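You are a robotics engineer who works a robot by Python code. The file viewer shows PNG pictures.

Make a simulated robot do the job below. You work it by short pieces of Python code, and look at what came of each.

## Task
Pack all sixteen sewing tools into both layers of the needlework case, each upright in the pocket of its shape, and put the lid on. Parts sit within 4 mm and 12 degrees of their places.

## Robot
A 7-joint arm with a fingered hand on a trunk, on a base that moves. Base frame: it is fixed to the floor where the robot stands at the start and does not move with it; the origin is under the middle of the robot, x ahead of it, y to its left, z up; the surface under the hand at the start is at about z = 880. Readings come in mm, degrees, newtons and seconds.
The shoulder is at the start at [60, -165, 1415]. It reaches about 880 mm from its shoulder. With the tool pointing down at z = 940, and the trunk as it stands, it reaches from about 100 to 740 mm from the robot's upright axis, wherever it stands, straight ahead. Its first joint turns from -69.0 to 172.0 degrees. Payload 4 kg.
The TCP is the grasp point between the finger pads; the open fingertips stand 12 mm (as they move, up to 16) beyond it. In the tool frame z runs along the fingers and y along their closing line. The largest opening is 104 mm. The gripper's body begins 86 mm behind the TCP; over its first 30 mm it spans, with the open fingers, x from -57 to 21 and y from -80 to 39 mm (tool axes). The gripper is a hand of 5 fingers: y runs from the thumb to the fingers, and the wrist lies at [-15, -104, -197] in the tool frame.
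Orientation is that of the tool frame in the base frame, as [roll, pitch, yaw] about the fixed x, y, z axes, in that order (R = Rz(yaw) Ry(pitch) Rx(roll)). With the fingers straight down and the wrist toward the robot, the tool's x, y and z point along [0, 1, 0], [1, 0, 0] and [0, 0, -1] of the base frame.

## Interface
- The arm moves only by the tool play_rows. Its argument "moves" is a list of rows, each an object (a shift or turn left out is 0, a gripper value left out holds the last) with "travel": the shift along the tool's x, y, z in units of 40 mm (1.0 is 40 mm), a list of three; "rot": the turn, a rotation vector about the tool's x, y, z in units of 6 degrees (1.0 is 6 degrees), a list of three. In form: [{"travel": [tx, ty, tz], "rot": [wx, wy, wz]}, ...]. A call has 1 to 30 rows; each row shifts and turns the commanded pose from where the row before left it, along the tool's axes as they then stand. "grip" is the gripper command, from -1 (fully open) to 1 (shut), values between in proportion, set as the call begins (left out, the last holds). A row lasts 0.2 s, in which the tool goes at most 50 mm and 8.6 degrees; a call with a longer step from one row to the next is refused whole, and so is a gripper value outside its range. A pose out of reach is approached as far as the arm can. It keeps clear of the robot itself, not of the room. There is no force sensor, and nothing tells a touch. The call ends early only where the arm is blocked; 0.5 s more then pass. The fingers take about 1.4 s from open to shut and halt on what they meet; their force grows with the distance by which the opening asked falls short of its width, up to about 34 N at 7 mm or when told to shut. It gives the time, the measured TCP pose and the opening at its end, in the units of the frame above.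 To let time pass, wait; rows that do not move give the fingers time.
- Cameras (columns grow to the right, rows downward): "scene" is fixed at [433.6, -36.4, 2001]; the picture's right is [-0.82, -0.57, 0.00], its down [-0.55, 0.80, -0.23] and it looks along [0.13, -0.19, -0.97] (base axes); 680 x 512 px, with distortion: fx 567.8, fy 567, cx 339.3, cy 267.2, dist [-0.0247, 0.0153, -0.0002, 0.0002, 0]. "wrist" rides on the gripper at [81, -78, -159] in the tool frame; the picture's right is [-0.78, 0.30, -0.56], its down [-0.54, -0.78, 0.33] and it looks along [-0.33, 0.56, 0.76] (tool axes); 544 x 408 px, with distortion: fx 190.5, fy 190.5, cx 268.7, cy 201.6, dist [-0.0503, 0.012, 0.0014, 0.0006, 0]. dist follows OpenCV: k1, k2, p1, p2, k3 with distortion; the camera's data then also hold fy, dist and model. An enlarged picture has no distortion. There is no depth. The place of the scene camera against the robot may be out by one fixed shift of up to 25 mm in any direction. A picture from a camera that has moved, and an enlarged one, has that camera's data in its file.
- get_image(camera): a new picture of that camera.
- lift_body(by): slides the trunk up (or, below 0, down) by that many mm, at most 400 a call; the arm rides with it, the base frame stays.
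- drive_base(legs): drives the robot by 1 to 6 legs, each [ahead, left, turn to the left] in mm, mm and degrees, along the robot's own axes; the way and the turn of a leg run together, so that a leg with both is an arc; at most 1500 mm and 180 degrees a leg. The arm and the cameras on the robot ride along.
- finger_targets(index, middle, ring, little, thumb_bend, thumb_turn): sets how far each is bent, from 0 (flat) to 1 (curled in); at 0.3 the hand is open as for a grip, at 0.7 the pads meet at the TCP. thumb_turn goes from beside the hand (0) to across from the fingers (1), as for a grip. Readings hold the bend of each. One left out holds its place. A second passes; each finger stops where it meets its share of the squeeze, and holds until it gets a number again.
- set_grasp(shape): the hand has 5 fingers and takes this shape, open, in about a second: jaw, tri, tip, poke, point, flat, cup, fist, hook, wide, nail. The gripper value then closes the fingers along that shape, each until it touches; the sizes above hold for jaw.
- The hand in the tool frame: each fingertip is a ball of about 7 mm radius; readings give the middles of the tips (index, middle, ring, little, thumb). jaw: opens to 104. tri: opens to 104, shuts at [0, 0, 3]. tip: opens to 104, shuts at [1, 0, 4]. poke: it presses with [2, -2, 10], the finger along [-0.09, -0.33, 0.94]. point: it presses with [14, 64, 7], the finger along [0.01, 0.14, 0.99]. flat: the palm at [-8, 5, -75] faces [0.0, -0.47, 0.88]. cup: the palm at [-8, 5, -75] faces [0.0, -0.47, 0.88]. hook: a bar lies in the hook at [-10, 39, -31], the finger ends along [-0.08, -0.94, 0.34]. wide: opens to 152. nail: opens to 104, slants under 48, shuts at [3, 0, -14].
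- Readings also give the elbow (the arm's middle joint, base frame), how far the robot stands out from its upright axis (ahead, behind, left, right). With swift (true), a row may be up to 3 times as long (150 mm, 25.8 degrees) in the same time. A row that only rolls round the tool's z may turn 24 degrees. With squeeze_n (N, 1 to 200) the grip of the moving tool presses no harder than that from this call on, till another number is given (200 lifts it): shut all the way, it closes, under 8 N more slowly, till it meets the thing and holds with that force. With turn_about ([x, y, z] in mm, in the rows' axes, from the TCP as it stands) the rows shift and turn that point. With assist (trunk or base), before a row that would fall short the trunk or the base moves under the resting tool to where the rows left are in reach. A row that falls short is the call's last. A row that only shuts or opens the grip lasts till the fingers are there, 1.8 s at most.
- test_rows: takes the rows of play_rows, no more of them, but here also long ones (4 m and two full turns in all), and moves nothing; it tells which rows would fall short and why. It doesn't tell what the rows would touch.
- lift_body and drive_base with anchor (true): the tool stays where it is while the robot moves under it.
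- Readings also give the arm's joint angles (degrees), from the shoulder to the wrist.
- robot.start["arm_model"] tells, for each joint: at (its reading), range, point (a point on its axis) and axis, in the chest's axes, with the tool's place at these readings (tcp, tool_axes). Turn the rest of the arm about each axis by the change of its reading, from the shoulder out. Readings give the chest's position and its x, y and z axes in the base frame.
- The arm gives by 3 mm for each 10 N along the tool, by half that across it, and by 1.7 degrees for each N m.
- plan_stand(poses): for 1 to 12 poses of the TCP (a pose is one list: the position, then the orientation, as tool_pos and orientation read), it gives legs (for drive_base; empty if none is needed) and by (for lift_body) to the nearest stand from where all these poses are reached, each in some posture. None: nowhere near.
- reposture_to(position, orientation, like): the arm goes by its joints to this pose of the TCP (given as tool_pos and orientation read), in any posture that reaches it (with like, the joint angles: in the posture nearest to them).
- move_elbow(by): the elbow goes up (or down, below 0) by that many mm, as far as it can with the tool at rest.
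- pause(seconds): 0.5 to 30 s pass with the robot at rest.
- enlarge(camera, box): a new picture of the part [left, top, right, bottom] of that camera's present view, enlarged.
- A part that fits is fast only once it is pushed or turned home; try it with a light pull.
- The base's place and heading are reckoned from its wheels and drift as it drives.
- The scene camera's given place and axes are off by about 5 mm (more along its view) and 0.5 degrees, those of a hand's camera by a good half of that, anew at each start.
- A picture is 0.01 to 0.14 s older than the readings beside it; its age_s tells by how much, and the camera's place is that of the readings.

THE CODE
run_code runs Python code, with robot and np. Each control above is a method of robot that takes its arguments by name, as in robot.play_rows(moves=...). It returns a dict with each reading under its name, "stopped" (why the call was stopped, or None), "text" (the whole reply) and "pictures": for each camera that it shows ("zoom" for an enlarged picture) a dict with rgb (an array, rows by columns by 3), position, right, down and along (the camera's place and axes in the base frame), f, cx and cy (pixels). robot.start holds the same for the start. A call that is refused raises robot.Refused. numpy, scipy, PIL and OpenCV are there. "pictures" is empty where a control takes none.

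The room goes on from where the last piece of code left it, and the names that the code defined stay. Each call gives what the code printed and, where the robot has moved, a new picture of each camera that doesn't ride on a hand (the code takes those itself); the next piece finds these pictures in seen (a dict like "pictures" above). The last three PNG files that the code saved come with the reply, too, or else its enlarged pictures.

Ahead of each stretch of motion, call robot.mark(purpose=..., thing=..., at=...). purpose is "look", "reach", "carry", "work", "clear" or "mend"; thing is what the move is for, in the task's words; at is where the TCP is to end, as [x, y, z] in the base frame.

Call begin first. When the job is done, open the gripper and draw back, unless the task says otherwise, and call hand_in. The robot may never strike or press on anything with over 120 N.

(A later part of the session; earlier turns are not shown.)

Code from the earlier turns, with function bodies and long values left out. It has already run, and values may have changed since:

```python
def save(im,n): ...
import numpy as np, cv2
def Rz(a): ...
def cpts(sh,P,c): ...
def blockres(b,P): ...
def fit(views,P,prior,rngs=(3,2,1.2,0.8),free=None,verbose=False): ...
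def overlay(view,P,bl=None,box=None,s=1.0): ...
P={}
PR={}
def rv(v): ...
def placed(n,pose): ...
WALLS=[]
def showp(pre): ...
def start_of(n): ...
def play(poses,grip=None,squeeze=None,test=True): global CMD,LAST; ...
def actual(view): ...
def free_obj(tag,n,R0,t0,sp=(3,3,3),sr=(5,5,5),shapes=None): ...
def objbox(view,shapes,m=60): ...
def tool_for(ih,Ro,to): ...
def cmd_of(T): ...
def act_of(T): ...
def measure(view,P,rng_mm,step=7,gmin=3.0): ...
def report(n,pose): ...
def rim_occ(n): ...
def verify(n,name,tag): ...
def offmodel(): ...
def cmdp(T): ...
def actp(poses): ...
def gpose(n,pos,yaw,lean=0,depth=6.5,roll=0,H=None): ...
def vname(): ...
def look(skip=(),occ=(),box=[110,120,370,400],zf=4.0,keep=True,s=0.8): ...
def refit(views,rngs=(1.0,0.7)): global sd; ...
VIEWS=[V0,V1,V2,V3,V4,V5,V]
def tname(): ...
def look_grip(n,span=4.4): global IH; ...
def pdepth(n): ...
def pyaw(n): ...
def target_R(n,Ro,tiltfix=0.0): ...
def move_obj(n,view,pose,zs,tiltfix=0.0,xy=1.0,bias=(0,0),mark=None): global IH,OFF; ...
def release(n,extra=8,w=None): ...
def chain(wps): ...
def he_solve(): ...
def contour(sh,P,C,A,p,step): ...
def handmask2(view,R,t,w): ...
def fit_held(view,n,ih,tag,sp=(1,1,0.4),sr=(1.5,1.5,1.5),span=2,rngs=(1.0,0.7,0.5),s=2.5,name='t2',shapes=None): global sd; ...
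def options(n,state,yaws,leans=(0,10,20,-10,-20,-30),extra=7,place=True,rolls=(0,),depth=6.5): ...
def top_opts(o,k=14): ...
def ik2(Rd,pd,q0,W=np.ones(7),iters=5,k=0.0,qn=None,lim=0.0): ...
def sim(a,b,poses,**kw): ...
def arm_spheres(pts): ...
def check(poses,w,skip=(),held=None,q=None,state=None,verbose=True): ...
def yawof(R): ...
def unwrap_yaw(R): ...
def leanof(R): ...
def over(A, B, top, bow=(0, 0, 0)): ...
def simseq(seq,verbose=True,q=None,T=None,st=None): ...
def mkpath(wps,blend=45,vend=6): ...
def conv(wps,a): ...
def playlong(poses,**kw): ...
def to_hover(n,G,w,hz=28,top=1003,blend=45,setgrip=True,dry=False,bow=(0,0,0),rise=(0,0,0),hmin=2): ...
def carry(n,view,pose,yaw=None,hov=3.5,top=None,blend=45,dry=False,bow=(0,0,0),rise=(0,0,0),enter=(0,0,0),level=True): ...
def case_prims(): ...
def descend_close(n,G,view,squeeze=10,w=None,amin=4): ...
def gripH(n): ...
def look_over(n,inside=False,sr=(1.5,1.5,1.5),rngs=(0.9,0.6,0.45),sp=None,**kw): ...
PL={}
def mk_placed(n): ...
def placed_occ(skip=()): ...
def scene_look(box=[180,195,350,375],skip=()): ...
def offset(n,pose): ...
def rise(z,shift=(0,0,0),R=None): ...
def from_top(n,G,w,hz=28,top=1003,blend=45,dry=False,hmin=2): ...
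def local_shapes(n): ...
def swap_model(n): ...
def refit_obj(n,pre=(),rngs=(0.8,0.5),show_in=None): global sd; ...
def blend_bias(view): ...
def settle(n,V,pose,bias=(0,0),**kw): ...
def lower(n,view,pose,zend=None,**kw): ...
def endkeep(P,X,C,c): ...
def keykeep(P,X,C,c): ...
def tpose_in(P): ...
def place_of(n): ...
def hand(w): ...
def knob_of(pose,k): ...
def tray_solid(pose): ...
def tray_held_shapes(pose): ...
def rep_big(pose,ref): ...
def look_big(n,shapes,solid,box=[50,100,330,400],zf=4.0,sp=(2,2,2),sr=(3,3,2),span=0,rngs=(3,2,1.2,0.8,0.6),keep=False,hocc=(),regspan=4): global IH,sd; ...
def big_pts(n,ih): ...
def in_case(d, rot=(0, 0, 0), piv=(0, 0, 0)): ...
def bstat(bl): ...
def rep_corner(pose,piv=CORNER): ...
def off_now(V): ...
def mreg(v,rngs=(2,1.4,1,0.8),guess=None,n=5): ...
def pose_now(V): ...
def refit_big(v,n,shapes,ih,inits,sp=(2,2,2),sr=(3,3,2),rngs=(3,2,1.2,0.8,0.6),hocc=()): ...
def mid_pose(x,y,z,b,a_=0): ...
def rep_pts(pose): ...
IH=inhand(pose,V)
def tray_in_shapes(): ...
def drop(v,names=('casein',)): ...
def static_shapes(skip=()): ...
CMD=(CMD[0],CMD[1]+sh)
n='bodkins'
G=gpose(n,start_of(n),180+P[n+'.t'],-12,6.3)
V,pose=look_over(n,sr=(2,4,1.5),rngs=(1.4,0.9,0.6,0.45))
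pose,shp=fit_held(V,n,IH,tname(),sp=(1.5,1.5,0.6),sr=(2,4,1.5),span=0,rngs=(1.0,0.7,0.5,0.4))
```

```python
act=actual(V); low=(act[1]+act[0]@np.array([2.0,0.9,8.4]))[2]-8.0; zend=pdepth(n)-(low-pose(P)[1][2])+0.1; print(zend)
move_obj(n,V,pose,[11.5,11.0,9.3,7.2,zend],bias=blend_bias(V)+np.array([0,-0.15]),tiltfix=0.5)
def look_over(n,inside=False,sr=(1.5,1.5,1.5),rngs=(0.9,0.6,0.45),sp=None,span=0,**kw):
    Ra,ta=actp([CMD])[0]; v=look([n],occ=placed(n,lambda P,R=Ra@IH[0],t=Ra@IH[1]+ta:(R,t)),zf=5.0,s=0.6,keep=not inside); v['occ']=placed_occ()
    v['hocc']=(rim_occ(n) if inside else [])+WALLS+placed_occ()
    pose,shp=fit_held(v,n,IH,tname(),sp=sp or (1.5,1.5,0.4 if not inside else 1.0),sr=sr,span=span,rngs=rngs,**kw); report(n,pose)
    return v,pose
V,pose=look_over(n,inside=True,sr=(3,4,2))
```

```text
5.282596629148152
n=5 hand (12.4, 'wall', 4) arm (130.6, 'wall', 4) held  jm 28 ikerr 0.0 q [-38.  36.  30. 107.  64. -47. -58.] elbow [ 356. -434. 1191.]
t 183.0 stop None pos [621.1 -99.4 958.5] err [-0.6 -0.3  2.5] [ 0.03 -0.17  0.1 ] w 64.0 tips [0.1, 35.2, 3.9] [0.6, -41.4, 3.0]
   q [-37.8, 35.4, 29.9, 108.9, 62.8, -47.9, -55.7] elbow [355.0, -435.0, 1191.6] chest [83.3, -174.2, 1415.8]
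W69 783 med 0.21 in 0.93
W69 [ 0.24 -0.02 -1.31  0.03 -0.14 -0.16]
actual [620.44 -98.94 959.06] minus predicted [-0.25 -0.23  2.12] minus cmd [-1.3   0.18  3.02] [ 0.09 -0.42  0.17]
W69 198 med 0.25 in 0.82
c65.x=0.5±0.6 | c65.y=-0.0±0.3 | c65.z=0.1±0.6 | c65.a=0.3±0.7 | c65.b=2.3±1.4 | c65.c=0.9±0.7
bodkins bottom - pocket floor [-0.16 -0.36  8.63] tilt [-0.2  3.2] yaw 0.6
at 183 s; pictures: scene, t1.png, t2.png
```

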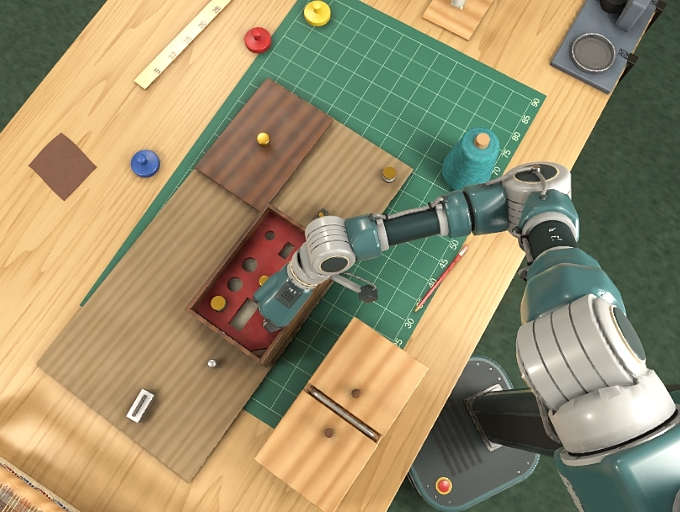

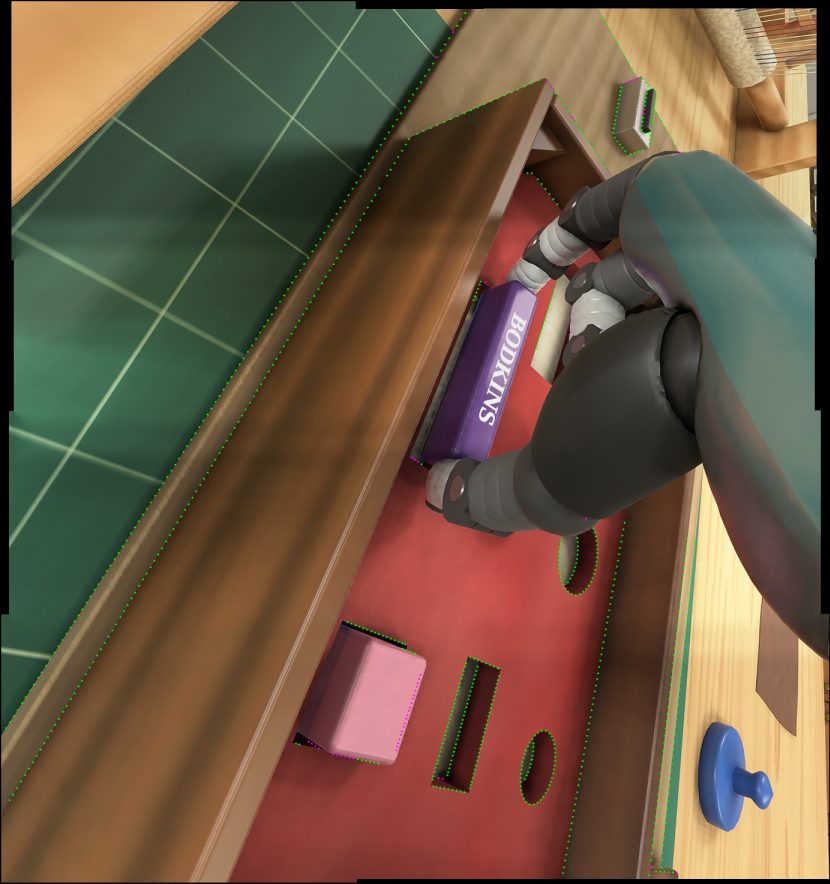

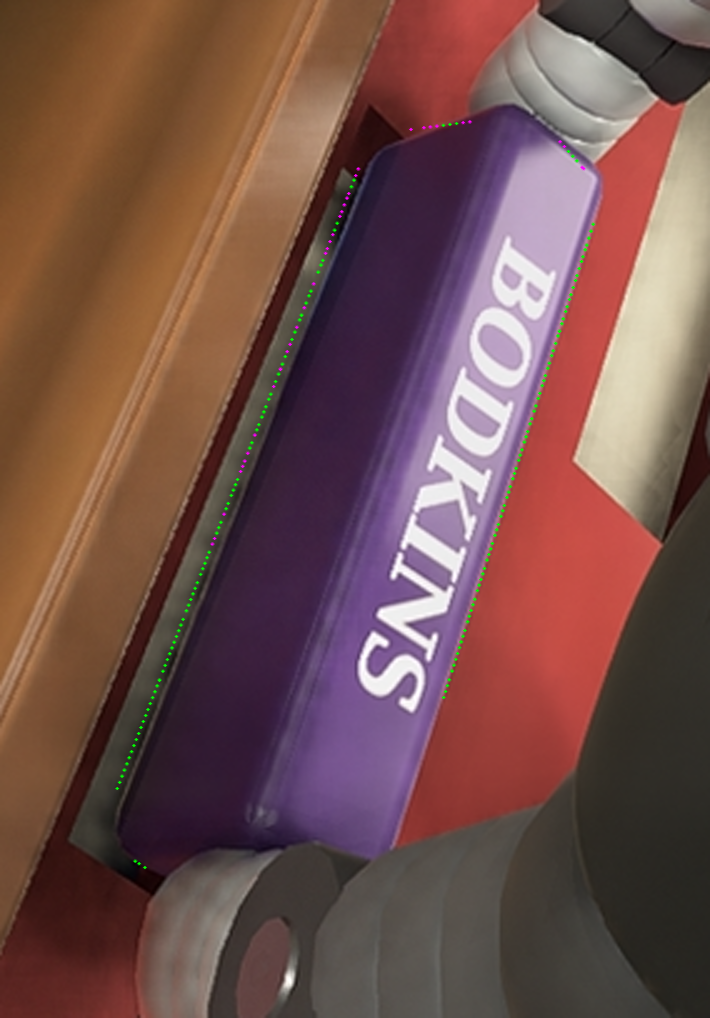

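```python
import io,contextlib
def multi_held(V,n,ih,inits,sp=(1.5,1.5,1.0),sr=(3,5,2),rngs=(0.8,0.6,0.45,0.35),hocc=None,show=0):
    Ra,ta=actual(V); out=[]
    for x in inits:
        Ro,to=Ra@ih[0],Ra@ih[1]+ta; piv=to+Ro[:,2]*(gripH(n)-6); Q=rv(x[:3]); sh=np.array(x[3:]) if len(x)>3 else np.zeros(3)
        tag=tname(); pose,shp=free_obj(tag,n,Q@Ro,piv+Q@(to-piv)+sh,sp,sr)
        Vo=dict(V,shapes=shp,step=2.5,occ=V.get('hocc',[]) if hocc is None else hocc,mask=handmask2(V,Ra,ta,V['r']['gripper_width']+2))
        with contextlib.redirect_stdout(io.StringIO()): bl,sd_=fit([Vo],P,PR,rngs=rngs,free=lambda k:k.startswith(tag+'.'))
        r=np.concatenate([np.abs(blockres(b,P)) for b in bl]); print(x,len(r),(r<0.4).sum(),np.median(r).round(2),end=' '); report(n,pose)
        out.append(((r<0.4).sum(),pose,Vo,bl,shp))
    out.sort(key=lambda o:-o[0]); o=out[show]; save(overlay(o[2],P,o[3],objbox(o[2],o[4]),2.5),'t2'); return o[1]
pose=multi_held(V,n,IH,[(0,b,0) for b in (0,-2,-4,-6,-9)],hocc=WALLS)
z=robot.enlarge(camera='wrist',box=[215,190,305,275])['pictures']['zoom']; im=cv2.resize(z['rgb'],None,fx=2.2,fy=2.2,interpolation=cv2.INTER_CUBIC); save((255*(im/255.)**0.65).astype(np.uint8),'t3')
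```

```text
(0, 0, 0) 197 133 0.3 bodkins bottom - pocket floor [-0.19 -0.26  8.51] tilt [0.1 3.9] yaw 1.0
(0, -2, 0) 200 118 0.33 bodkins bottom - pocket floor [ 0.18 -0.82  9.45] tilt [-1.4 -2.2] yaw -1.2
(0, -4, 0) 201 167 0.16 bodkins bottom - pocket floor [ 2.19 -0.04  8.38] tilt [ 0.4 -5.5] yaw 1.0
(0, -6, 0) 201 166 0.16 bodkins bottom - pocket floor [ 2.18 -0.06  8.39] tilt [ 0.4 -5.5] yaw 1.0
(0, -9, 0) 201 165 0.16 bodkins bottom - pocket floor [ 2.15 -0.1   8.45] tilt [ 0.4 -5.6] yaw 1.0
at 183 s; pictures: t2.png, t3.png
```

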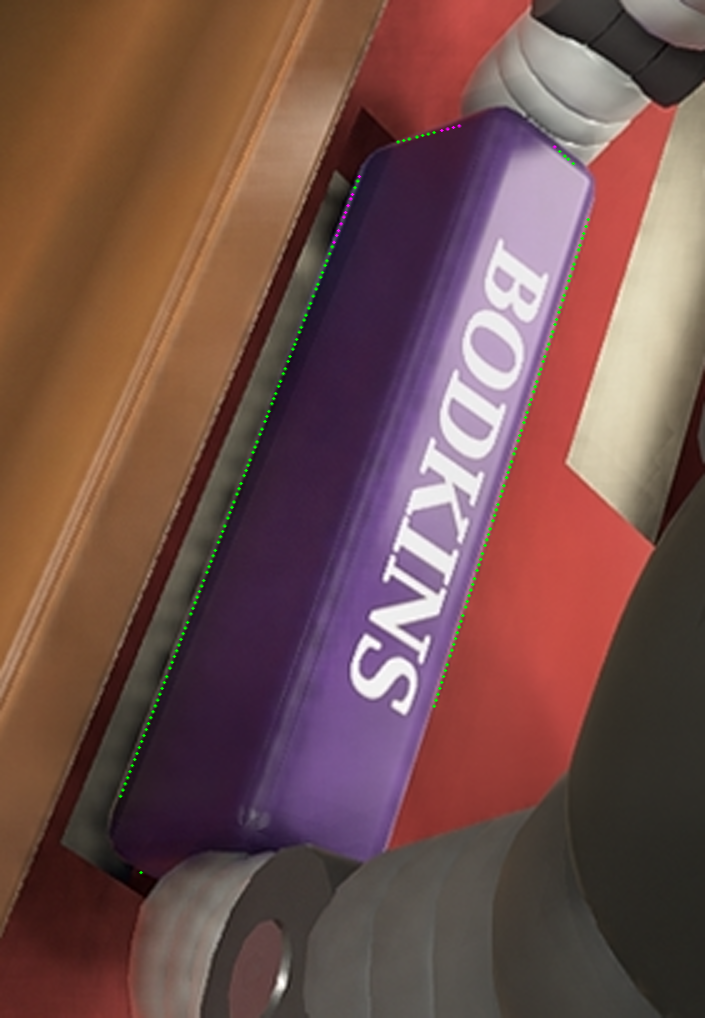

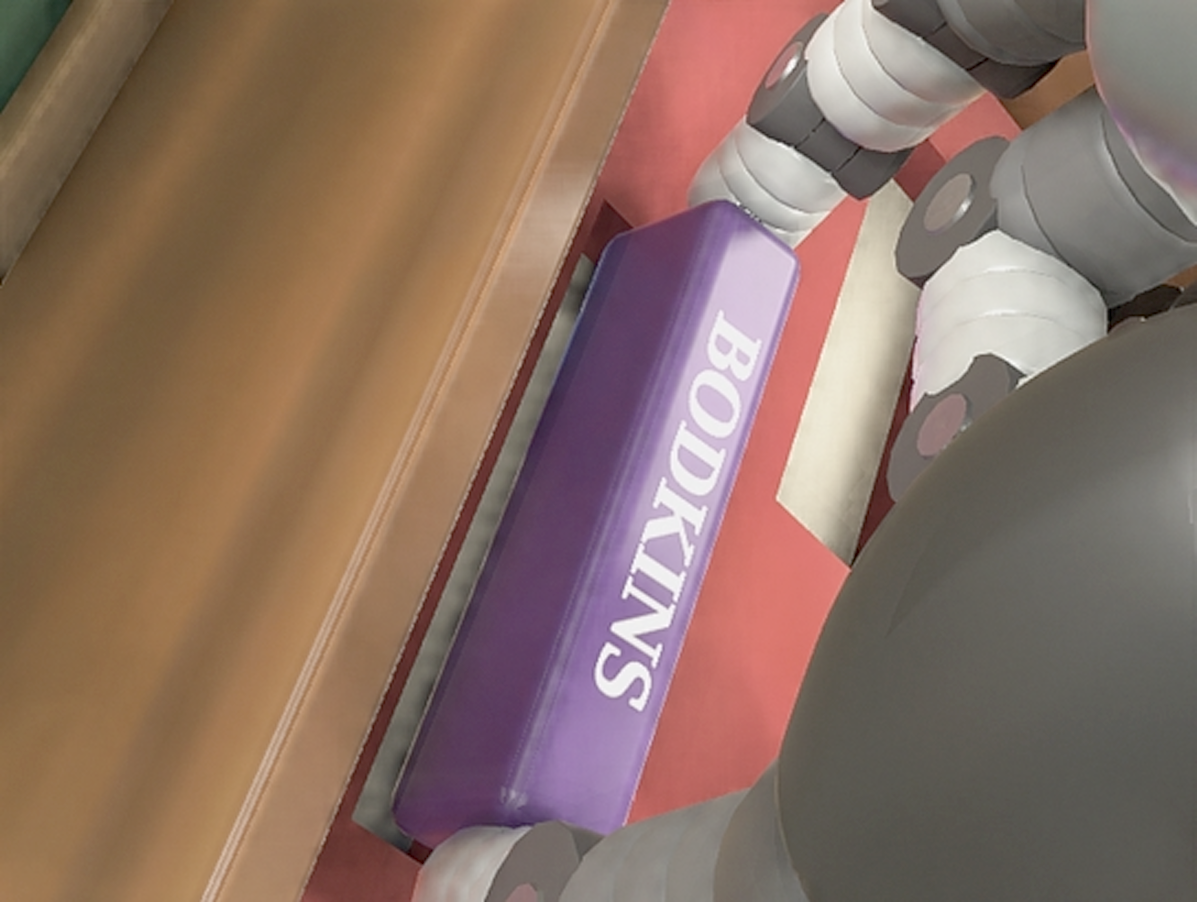

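```python
Ra,ta=actual(V)
for b in (-2,-4,-6,-8,-10,-12):
    Ro,to=Ra@IH[0],Ra@IH[1]+ta; piv=to+Ro[:,2]*10; Q=rv((0,b,0))
    tag=tname(); pose,shp=free_obj(tag,n,Q@Ro,piv+Q@(to-piv)+[0.8,0,0],(1.5,0.3,1.0),(1,0.01,1))
    Vo=dict(V,shapes=shp,step=2.5,occ=WALLS,mask=handmask2(V,Ra,ta,V['r']['gripper_width']+2))
    with contextlib.redirect_stdout(io.StringIO()): bl,sd_=fit([Vo],P,PR,rngs=(0.9,0.7,0.5),free=lambda k:k.startswith(tag+'.'))
    r=blockres(bl[0],P); X=cpts(bl[0][1],P,bl[0][2]); Rq,tq=pose(P); L=(X-tq)@Rq
    m=(L[:,1]>28)&(L[:,0]<0)&(L[:,2]>3)&(L[:,2]<18)
    print(b,len(r),np.median(abs(r)).round(2),'edge',m.sum(),np.polyfit(L[m,2]-10,r[m],1).round(2) if m.sum()>3 else '',end=' '); report(n,pose)
print(np.c_[L[m],r[m]].round(1))
```

```text
-2 199 0.68 edge 9 [-0.56 -2.47] bodkins bottom - pocket floor [2.35 0.36 7.28] tilt [ 0.4 -1.1] yaw 1.1
-4 201 0.38 edge 10 [-0.43 -1.81] bodkins bottom - pocket floor [2.42 0.24 7.67] tilt [ 0.4 -3.1] yaw 1.2
-6 201 0.22 edge 12 [-0.33 -1.41] bodkins bottom - pocket floor [ 2.14 -0.08  8.35] tilt [ 0.1 -5.1] yaw 0.7
-8 201 0.13 edge 11 [-0.18  0.18] bodkins bottom - pocket floor [ 1.52 -0.36  9.42] tilt [-0.2 -7.1] yaw 0.4
-10 201 0.2 edge 11 [-0.02  0.15] bodkins bottom - pocket floor [ 1.15 -0.8  10.26] tilt [-1. -9.] yaw -0.3
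-12 203 0.35 edge 13 [ 0.08 -0.25] bodkins bottom - pocket floor [3.19 0.09 7.81] tilt [  0.2 -11. ] yaw 0.9
[[-6.1 32.9 14.8 -0.2]
 [-6.1 32.9 14.  -0.2]
 [-6.1 32.9 13.3 -0.1]
 [-6.1 32.9 12.3 -0.1]
 [-6.1 32.9 11.6 -0.2]
 [-6.1 32.9 10.8 -0.3]
 [-6.1 32.9  9.8 -0.1]
 [-6.1 32.9  9.1  0.1]
 [-6.1 32.9  8.3  0.2]
 [-6.1 32.9  7.3  0.3]
 [-6.1 32.9  6.6  0.3]
 [-6.1 32.9  5.6 -1.6]
 [-6.1 32.9  4.8 -1.6]]
at 183 s; pictures: none, as the robot has not moved
```

```python
Rb=Rz(P['trin.t']+0.1)@rv((-0.4,-8.2,0)); tb=place_of(n)+[1.4,-0.5,9.7]
IH=(Ra.T@Rb,Ra.T@(tb-ta)); print(IH[1],IH[1]+IH[0][:,2]*12)
OFF=(rv([0.15,-0.33,0.22]),np.array([-1.15,0.15,0.0]))
def obj_at(x,y,z,b,a_=0): return cmd_of(tool_for(IH,Rz(P['trin.t'])@rv((a_,b,0)),place_of(n)+[x,y,z]))
poses=[obj_at(1.0,-0.4,10.3,-7.5),obj_at(0.2,-0.1,10.8,-4.5),obj_at(0,0,10.8,-1.8),obj_at(0,0,10.7,-0.5)]
robot.mark(purpose='mend',thing='bodkins',at=act_of(poses[-1])[1].round().tolist())
play(poses)
V,pose=look_over(n,sr=(1,2,1),sp=(1,0.3,0.7))
def edge_tilt(V,n,pose):
    tag=tname(); Ro,to=pose(P); pose2,shp=free_obj(tag,n,Ro,to); Ra,ta=actual(V)
    Vo=dict(V,shapes=shp[:1],step=2.0,occ=V.get('hocc',[]),mask=handmask2(V,Ra,ta,V['r']['gripper_width']+2))
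    for b in measure(Vo,P,0.6):
        r=blockres(b,P); L=(cpts(b[1],P,b[2])-to)@Ro; H=P[n+'.H']
        for sx in (-1,1):
            for sy in (-1,1):
                m=(L[:,0]*sx>0)&(L[:,1]*sy>0)&(L[:,2]>3)&(L[:,2]<H-3)
                if m.sum()>5: print('edge',sx,sy,m.sum(),np.polyfit(L[m,2]-H/2,r[m],1).round(2))
edge_tilt(V,n,pose)
```

```text
[ 4.1456545  -1.74804588 19.93736069] [ 2.17465018 -1.51333905  8.10266363]
t 184.2 stop None pos [622.1 -98.6 961.3] err [-0.8  0.1  1.1] [ 0.02 -0.18  0.05] w 64.8 tips [0.1, 35.2, 3.9] [-0.3, -42.5, 3.5]
   q [-36.3, 38.9, 30.3, 105.1, 71.1, -52.6, -55.5] elbow [377.6, -432.4, 1196.1] chest [84.8, -173.9, 1415.7]
W70 875 med 0.14 in 0.94
W70 [ 0.7   0.84 -0.05 -0.06  0.04 -0.15]
actual [622.3  -99.3  959.74] minus predicted [-0.12 -1.1  -1.38] minus cmd [-0.63 -0.6  -0.43] [ 0.05 -0.46  0.26]
W70 173 med 0.14 in 0.88
c77.x=-0.6±0.3 | c77.y=0.1±0.2 | c77.z=-0.3±0.4 | c77.a=0.4±0.6 | c77.b=0.5±0.7 | c77.c=-0.5±0.4
bodkins bottom - pocket floor [-0.16 -0.66  9.96] tilt [ 0.3 -0.1] yaw -0.6
edge -1 1 11 [-0.07 -0.18]
at 184 s; pictures: scene, t1.png, t2.png
```

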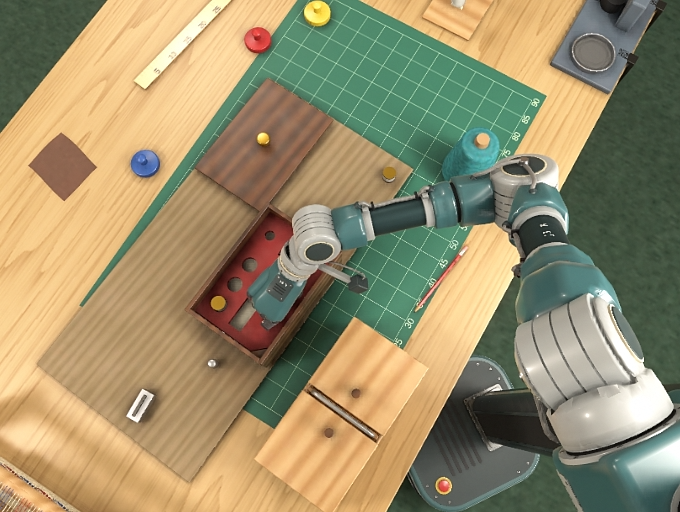

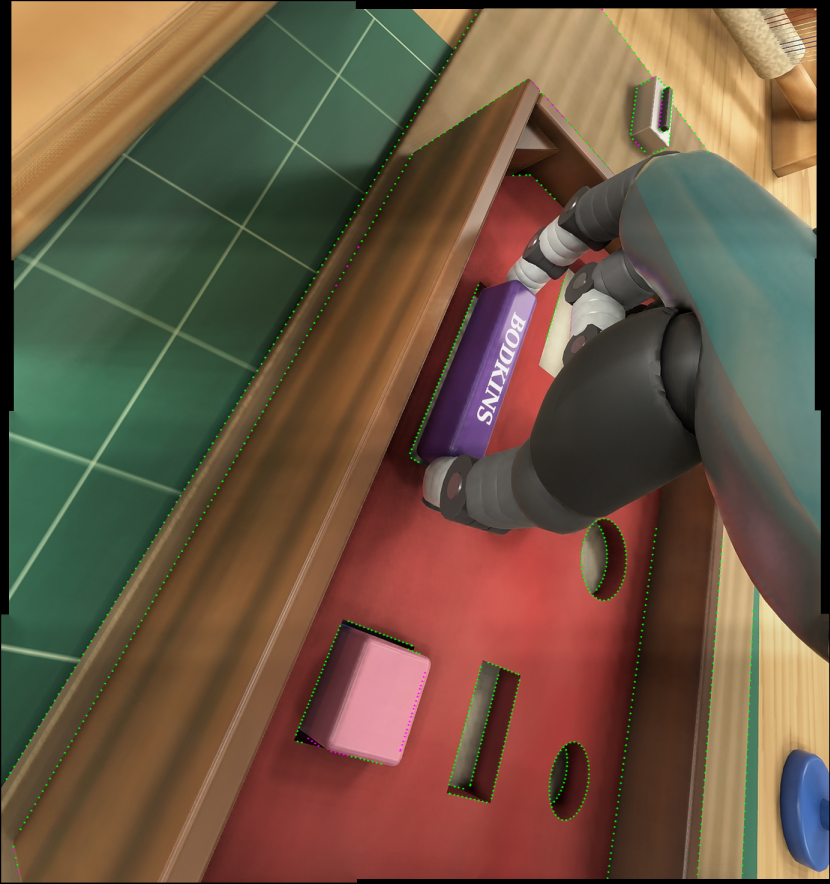

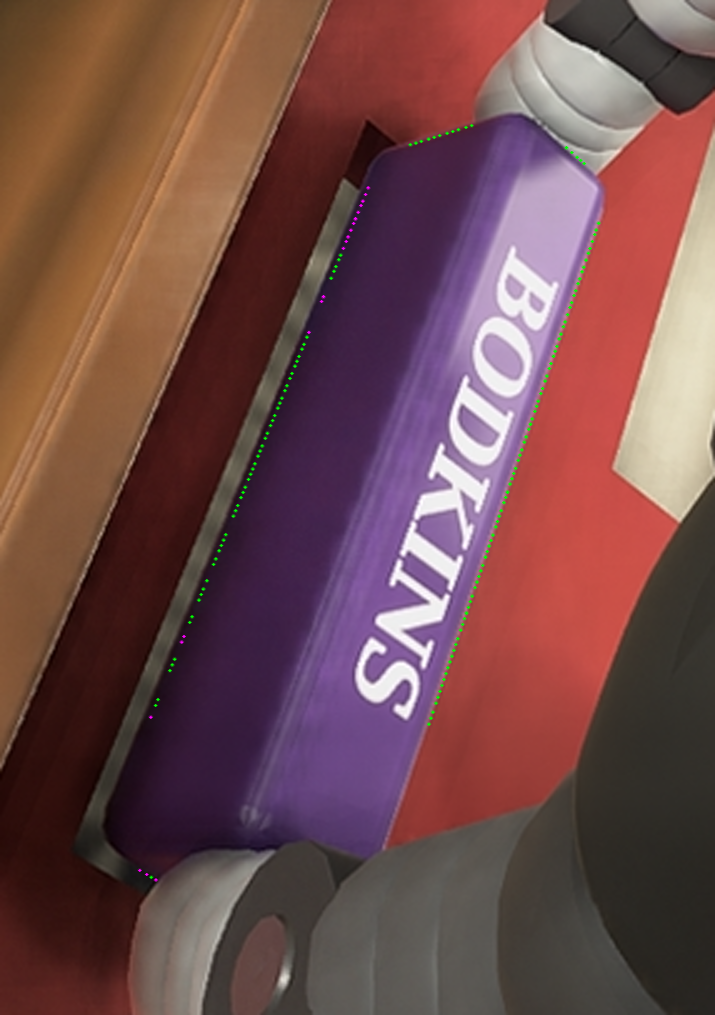

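```python
robot.mark(purpose='carry',thing='bodkins',at=(actual(V)[1]-[0,0,5]).round().tolist())
act=actual(V); low=(act[1]+act[0]@np.array([2.0,0.9,8.4]))[2]-8.0; zend=pdepth(n)-(low-pose(P)[1][2])+0.1; print(zend,blend_bias(V))
move_obj(n,V,pose,[10.1,9.2,7.6,zend],bias=(0.1,-0.2))
V,pose=look_over(n,inside=True,sr=(1,2,1),sp=(1,0.3,0.7))
```

```text
5.9877145452543985 [-0.06686551 -0.5       ]
n=4 hand (16.9, 'wall', 3) arm (134.8, 'wall', 3) held  jm 30 ikerr 0.0 q [-36.  39.  30. 103.  72. -52. -58.] elbow [ 379. -429. 1196.]
t 185.5 stop None pos [622.8 -99.  957. ] err [-0.4 -0.8  0.8] [ 0.02 -0.28  0.26] w 63.0 tips [0.1, 35.2, 3.9] [-0.1, -41.9, 2.9]
   q [-35.8, 39.0, 29.6, 104.3, 71.5, -52.4, -56.4] elbow [379.5, -429.3, 1199.0] chest [84.6, -174.0, 1415.7]
W71 853 med 0.16 in 0.92
W71 [ 0.63  0.61 -0.32  0.04 -0.06  0.08]
actual [622.56 -97.97 956.25] minus predicted [-0.11 -0.02 -0.62] minus cmd [-0.62  0.26  0.06] [ 0.09 -0.42  0.29]
W71 98 med 0.05 in 0.96
c79.x=0.1±0.3 | c79.y=-0.0±0.2 | c79.z=0.2±0.4 | c79.a=-0.1±0.6 | c79.b=1.1±1.6 | c79.c=0.6±0.5
bodkins bottom - pocket floor [0.03 0.65 6.69] tilt [0.3 1.1] yaw 0.5
at 185 s; pictures: scene, t1.png, t2.png
```

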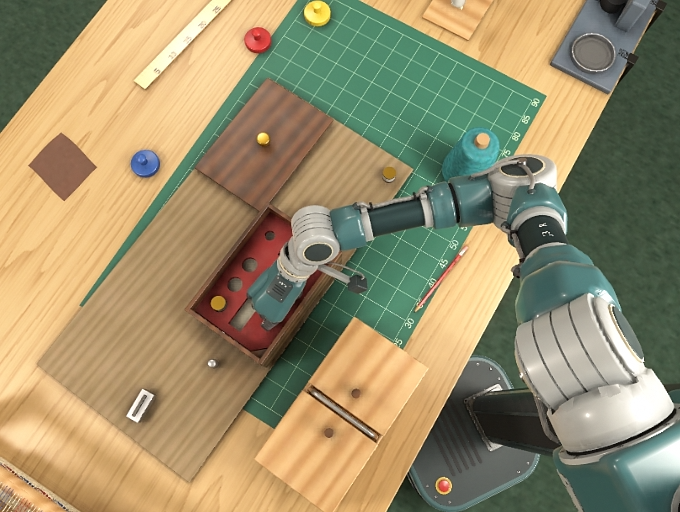

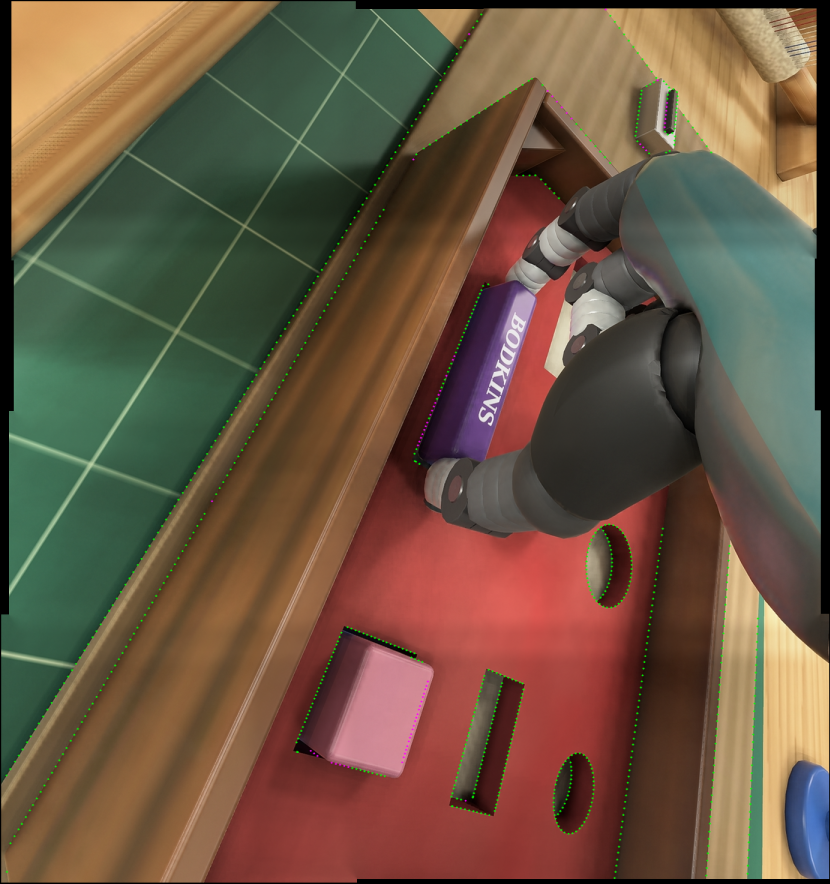

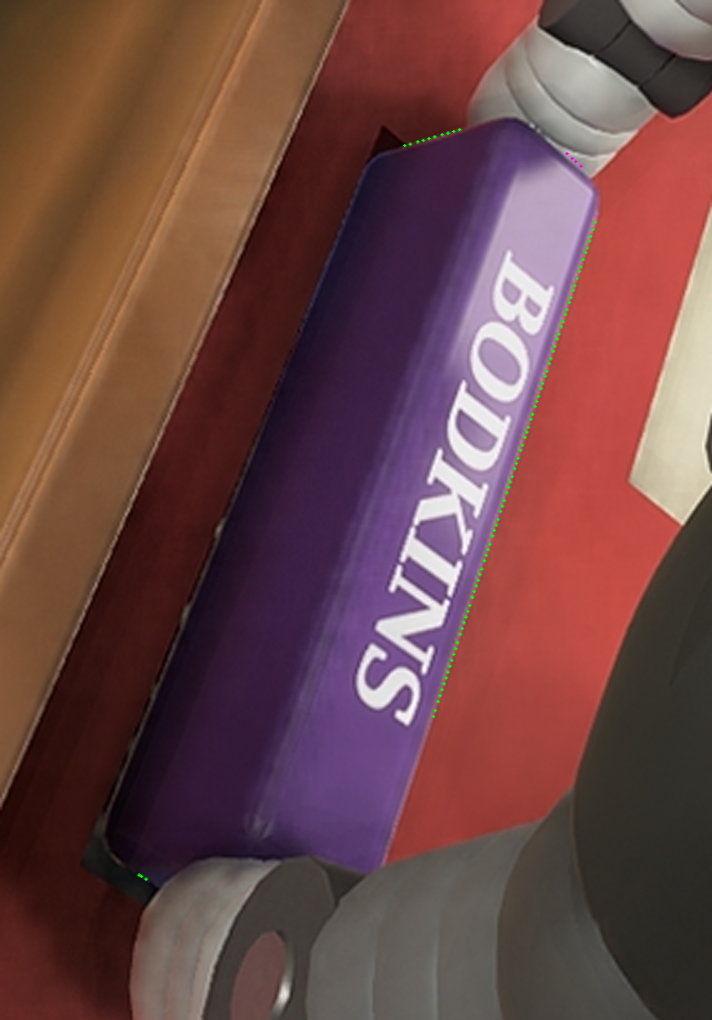

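```python
release(n,w=68,extra=8)
V=look(zf=5.0,keep=False)
def check_placed(V,n):
    tag='q'+n; PR[tag+'.z']=(0,3.0)
    Vo=dict(V,shapes=PL[n],step=2.5,occ=WALLS)
    bl,sd_=fit([Vo],P,PR,rngs=(1.5,1,0.7,0.5),free=lambda k:k.startswith(tag+'.'),verbose=True); showp(tag)
    save(overlay(Vo,P,bl,objbox(Vo,PL[n]),2.5),'t2'); PR[tag+'.z']=(0,0.01); P[tag+'.z']=0
check_placed(V,n)
```

```text
t 187.0 stop None pos [620.2 -98.1 955.1] err [-3.   0.1 -1.1] [ 0.02 -0.28  0.16] w 75.7 tips [-0.1, 43.8, 4.2] [0.2, -45.7, 3.5]
   q [-35.8, 38.9, 29.6, 104.3, 71.5, -52.4, -56.5] elbow [376.4, -431.0, 1195.9] chest [84.6, -173.8, 1415.7]
W72 902 med 0.15 in 0.91
W72 [ 0.6   0.65 -0.34  0.04 -0.07  0.08]
actual [622.18 -98.16 955.75] minus predicted [-0.48 -0.21 -1.12] minus cmd [-0.99  0.07 -0.45] [ 0.09 -0.43  0.28]
W72 103 med 0.63 in 0.66
qbodkins.x=-0.5 | qbodkins.y=0.3 | qbodkins.t=-1.2 | qbodkins.z=0.1
at 187 s; pictures: scene, t1.png, t2.png
```

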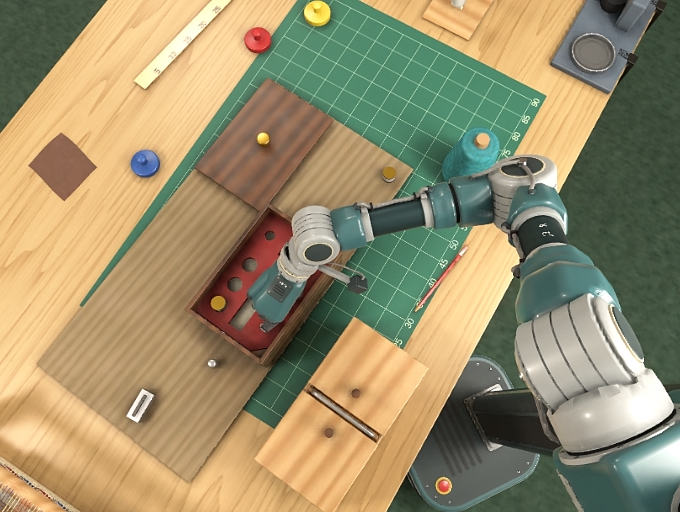

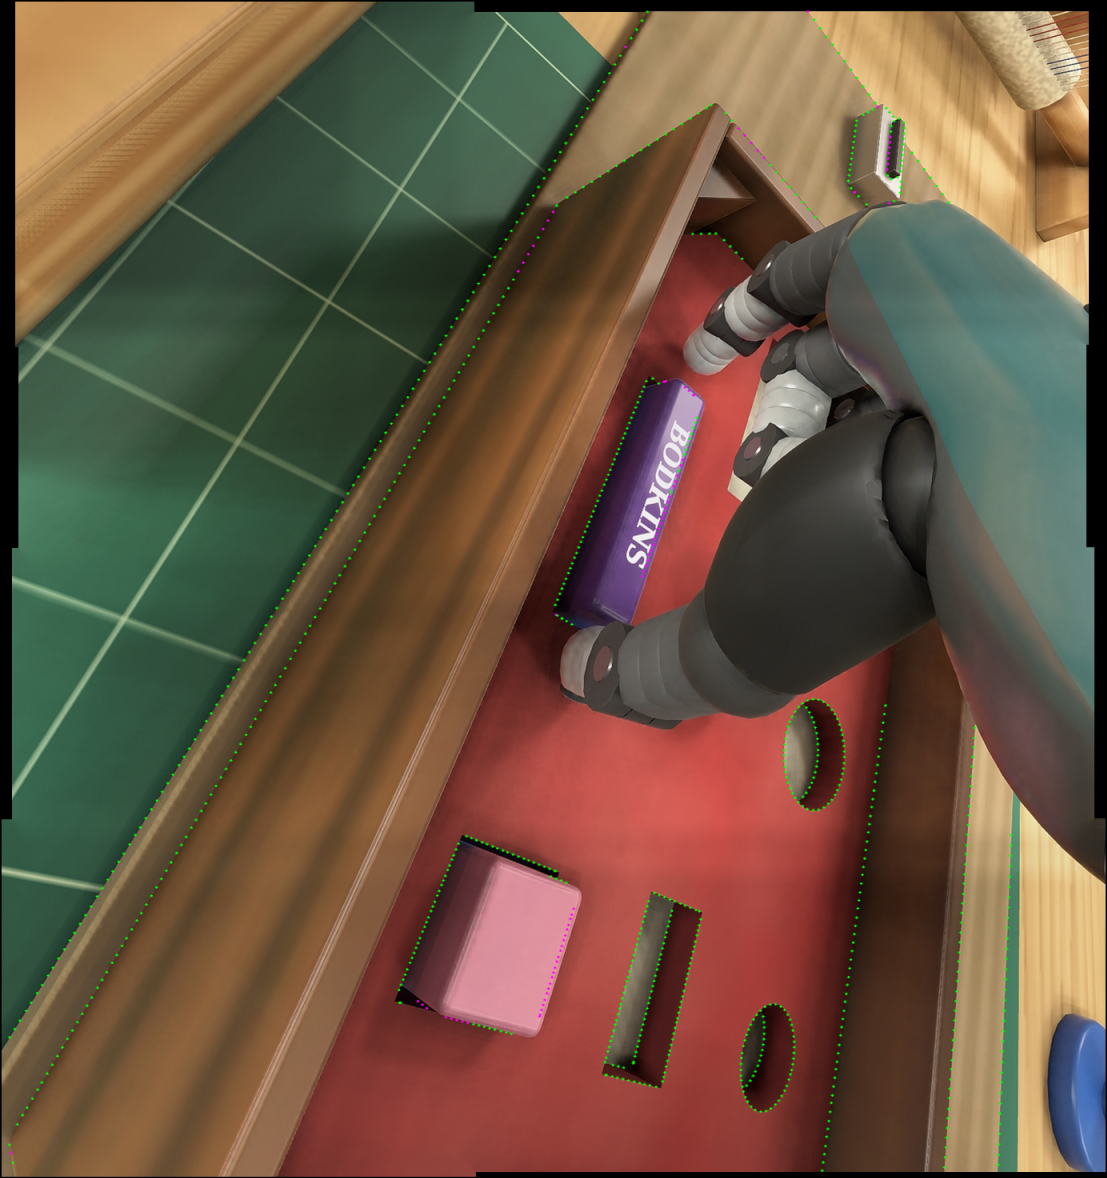

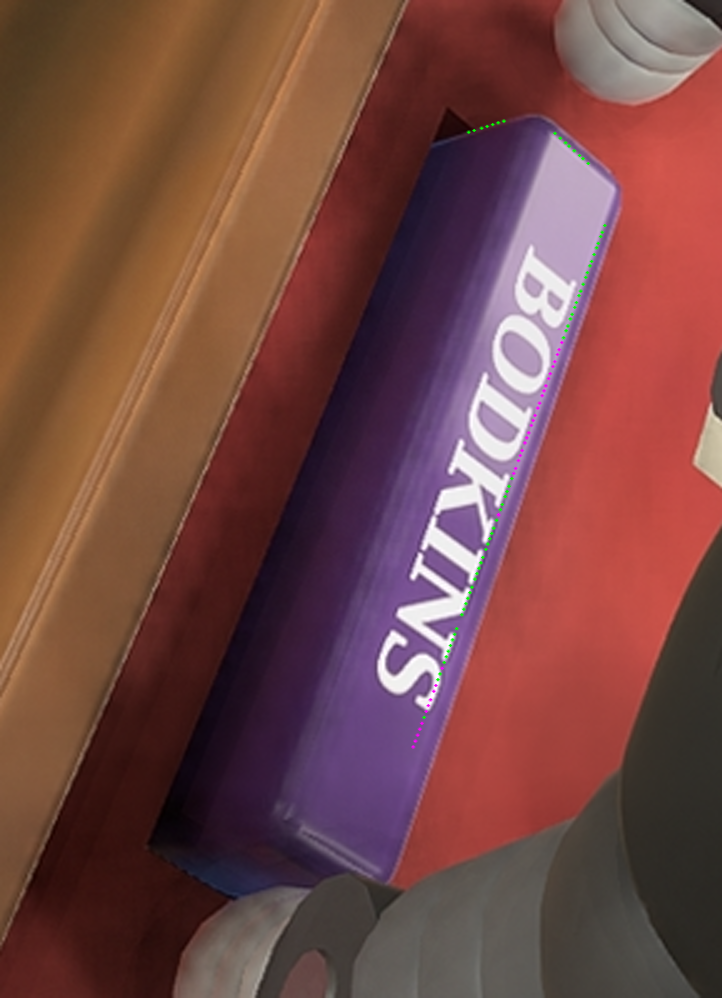

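```python
P['qbodkins.x'],P['qbodkins.y'],P['qbodkins.t']=0.9,0.7,0
tag='qbodkins'; PR[tag+'.z']=(0,3.0); Vo=dict(V,shapes=PL[n],step=2.5,occ=WALLS)
bl,sd_=fit([Vo],P,PR,rngs=(0.5,0.4),free=lambda k:k.startswith(tag+'.'),verbose=True); showp(tag); PR[tag+'.z']=(0,0.01); P[tag+'.z']=0
save(overlay(Vo,P,bl,objbox(Vo,PL[n]),2.0),'t2')
rise(1000)
n='spB'; G=gpose(n,start_of(n),145,-6,6.3)
from_top(n,G,41,top=1000)
V=look(zf=5.0)
```

```text
W72 100 med 0.07 in 0.91
qbodkins.x=0.5 | qbodkins.y=-0.6 | qbodkins.t=0.3 | qbodkins.z=1.3
n=3 hand (3.7, 'bodkins', 0) arm (145.3, 'wall', 0) held  jm 28 ikerr 0.0 q [-38.  41.  35. 109.  73. -56. -53.] elbow [ 386. -438. 1210.]
t 188.0 stop None pos [620.7 -99.3 999.2] err [-2.5 -1.1 -0.1] [ 0.02 -0.28  0.16] w 75.7 tips [0.1, 45.2, 3.5] [0.2, -45.7, 3.5]
   q [-38.6, 40.9, 34.7, 109.8, 72.5, -56.1, -51.8] elbow [384.5, -437.2, 1211.2] chest [84.5, -174.0, 1415.7]
n=14 hand (17.3, 'wall', 5) arm (51.2, 'cone', 13) held  jm 10 ikerr 0.0 q [-49.  18.  70.  81.  87. -63. -79.] elbow [ 242. -466. 1202.]
t 191.8 stop None pos [ 617.  -453.4  936.7] err [ 2.4  0.7 -0.5] [-0.09 -0.16  0.54] w 41.2 tips [0.1, 28.5, 4.0] [0.0, -29.4, 2.8]
   q [-47.0, 17.0, 71.4, 82.1, 84.4, -64.8, -78.3] elbow [241.3, -459.5, 1193.2] chest [84.5, -176.5, 1416.0]
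W73 478 med 0.23 in 0.95
W73 [ 0.26 -1.74 -0.39 -0.11  0.05  0.03]
actual [ 613.8  -454.78  937.21] minus predicted [ 1.57  1.53 -0.98] minus cmd [-0.79 -0.68  0.03] [-0.09 -0.24  0.58]
at 192 s; pictures: scene, t2.png, t1.png
```

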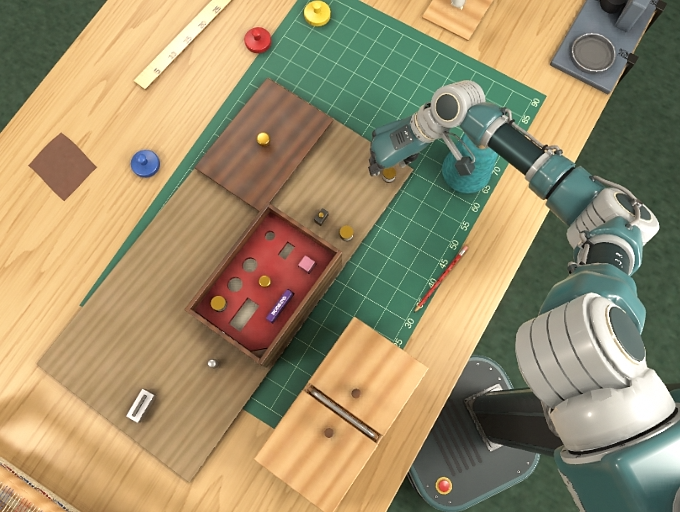

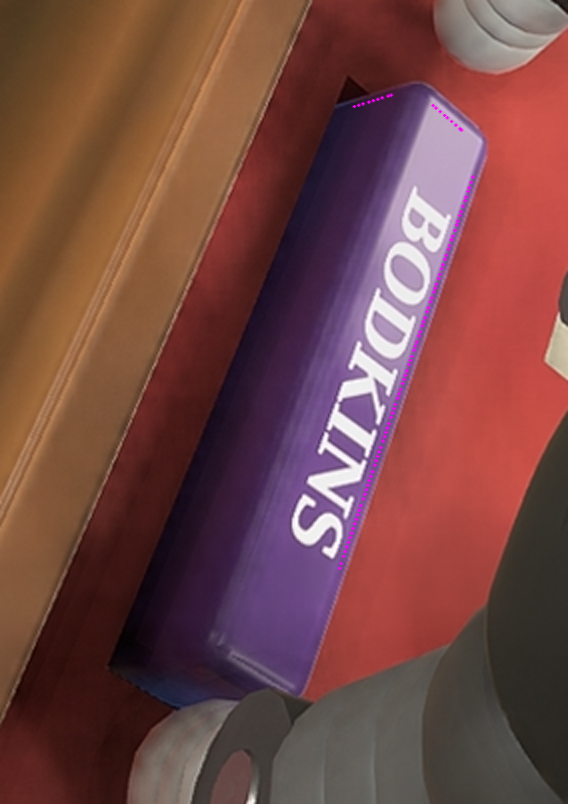

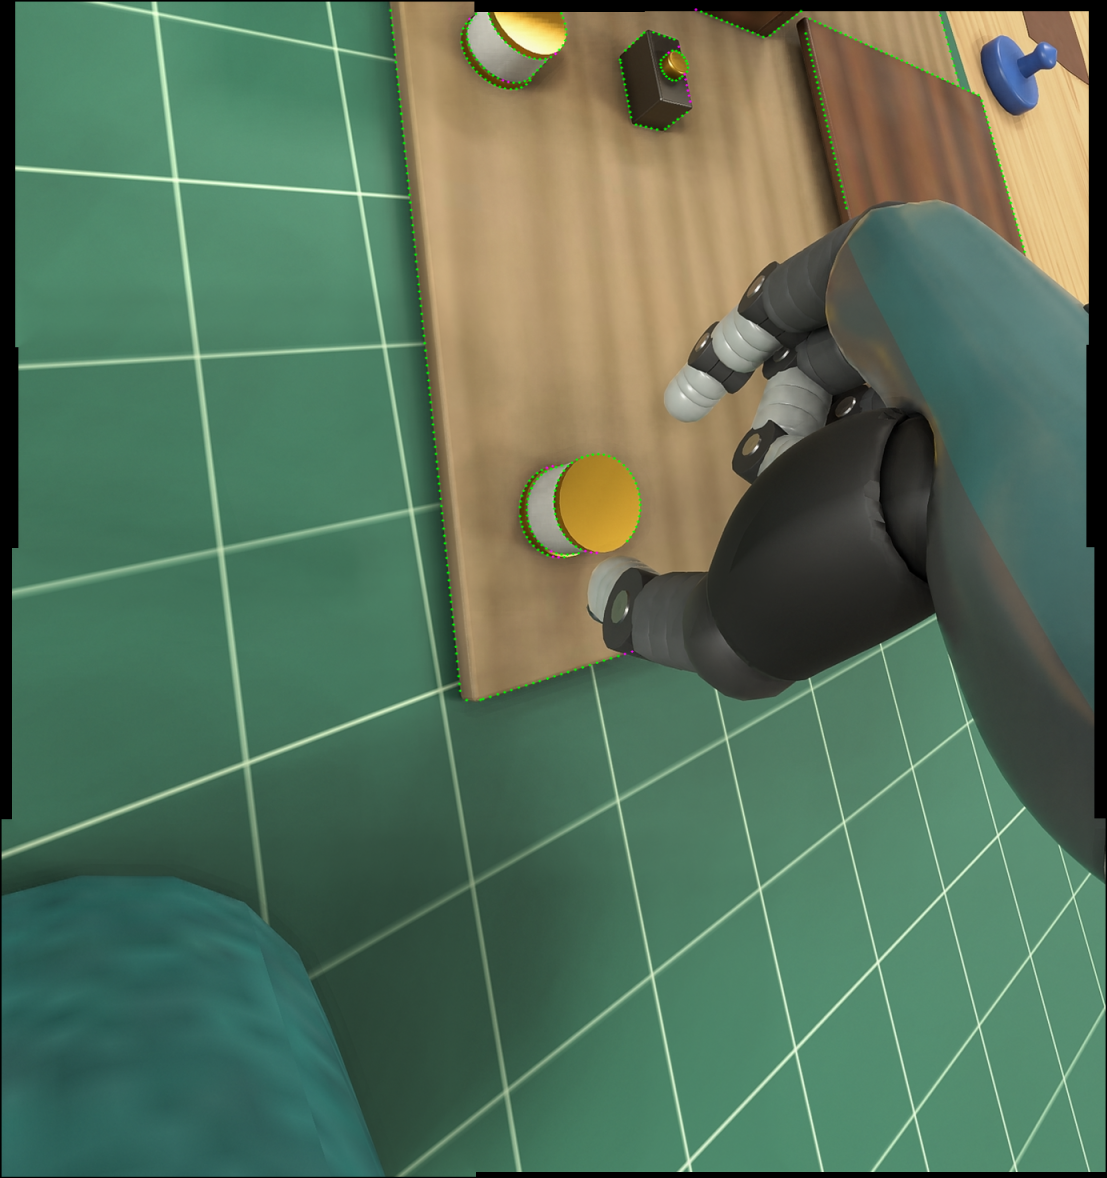

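```python
P['qbodkins.x'],P['qbodkins.y']=1.1,0.4
descend_close(n,G,V,amin=10)
V,pose=look_grip(n)
```

```text
n=3 hand (8.4, 'board', 2) arm (24.6, 'cone', 2) held  jm 20 ikerr 0.0 q [-44.  17.  70.  77.  84. -63. -82.] elbow [ 248. -452. 1183.]
t 192.7 stop None pos [ 613.8 -455.9  911. ] err [ 0.8 -0.3  0.8] [-0.04 -0.16  0.18] w 41.2 tips [0.1, 28.5, 4.0] [0.0, -29.4, 2.8]
   q [-44.8, 16.8, 70.1, 78.0, 84.1, -63.2, -81.7] elbow [245.5, -450.2, 1184.0] chest [84.7, -176.4, 1416.0]
t 194.8 stop None pos [ 614.2 -454.6  910.5] err [1.2 1.  0.3] [-0.1  -0.24  0.18] w 24.0 tips [0.4, 16.6, 4.1] [-0.6, -19.4, 3.2]
   q [-44.7, 16.8, 69.9, 78.1, 83.9, -63.0, -81.5] elbow [247.6, -449.9, 1181.5] chest [84.3, -176.4, 1416.1]
W74 332 med 0.21 in 0.9
W74 [-1.18 -2.01 -0.39 -0.1   0.04 -0.03]
actual [ 611.9  -454.73  909.81] minus predicted [ 0.18  2.05 -0.7 ] minus cmd [-1.1   0.9  -0.35] [-0.15 -0.28  0.43]
coarse [ 7.92 -0.4   0.4   0.    0.  ]
W74 208 med 0.2 in 0.97
c80.x=-0.1±0.2 | c80.y=0.4±0.1 | c80.z=-0.4±0.3 | c80.a=0.2±0.3 | c80.b=-0.1±0.2 | c80.c=0.4±3.0
in hand: bottom [ 3.   0.1 24.9] centre at pad height [1.3 0.1 8.8] tilt [ 0.2 -0.1] dz -0.4
at 195 s; pictures: scene, t1.png, t2.png
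```

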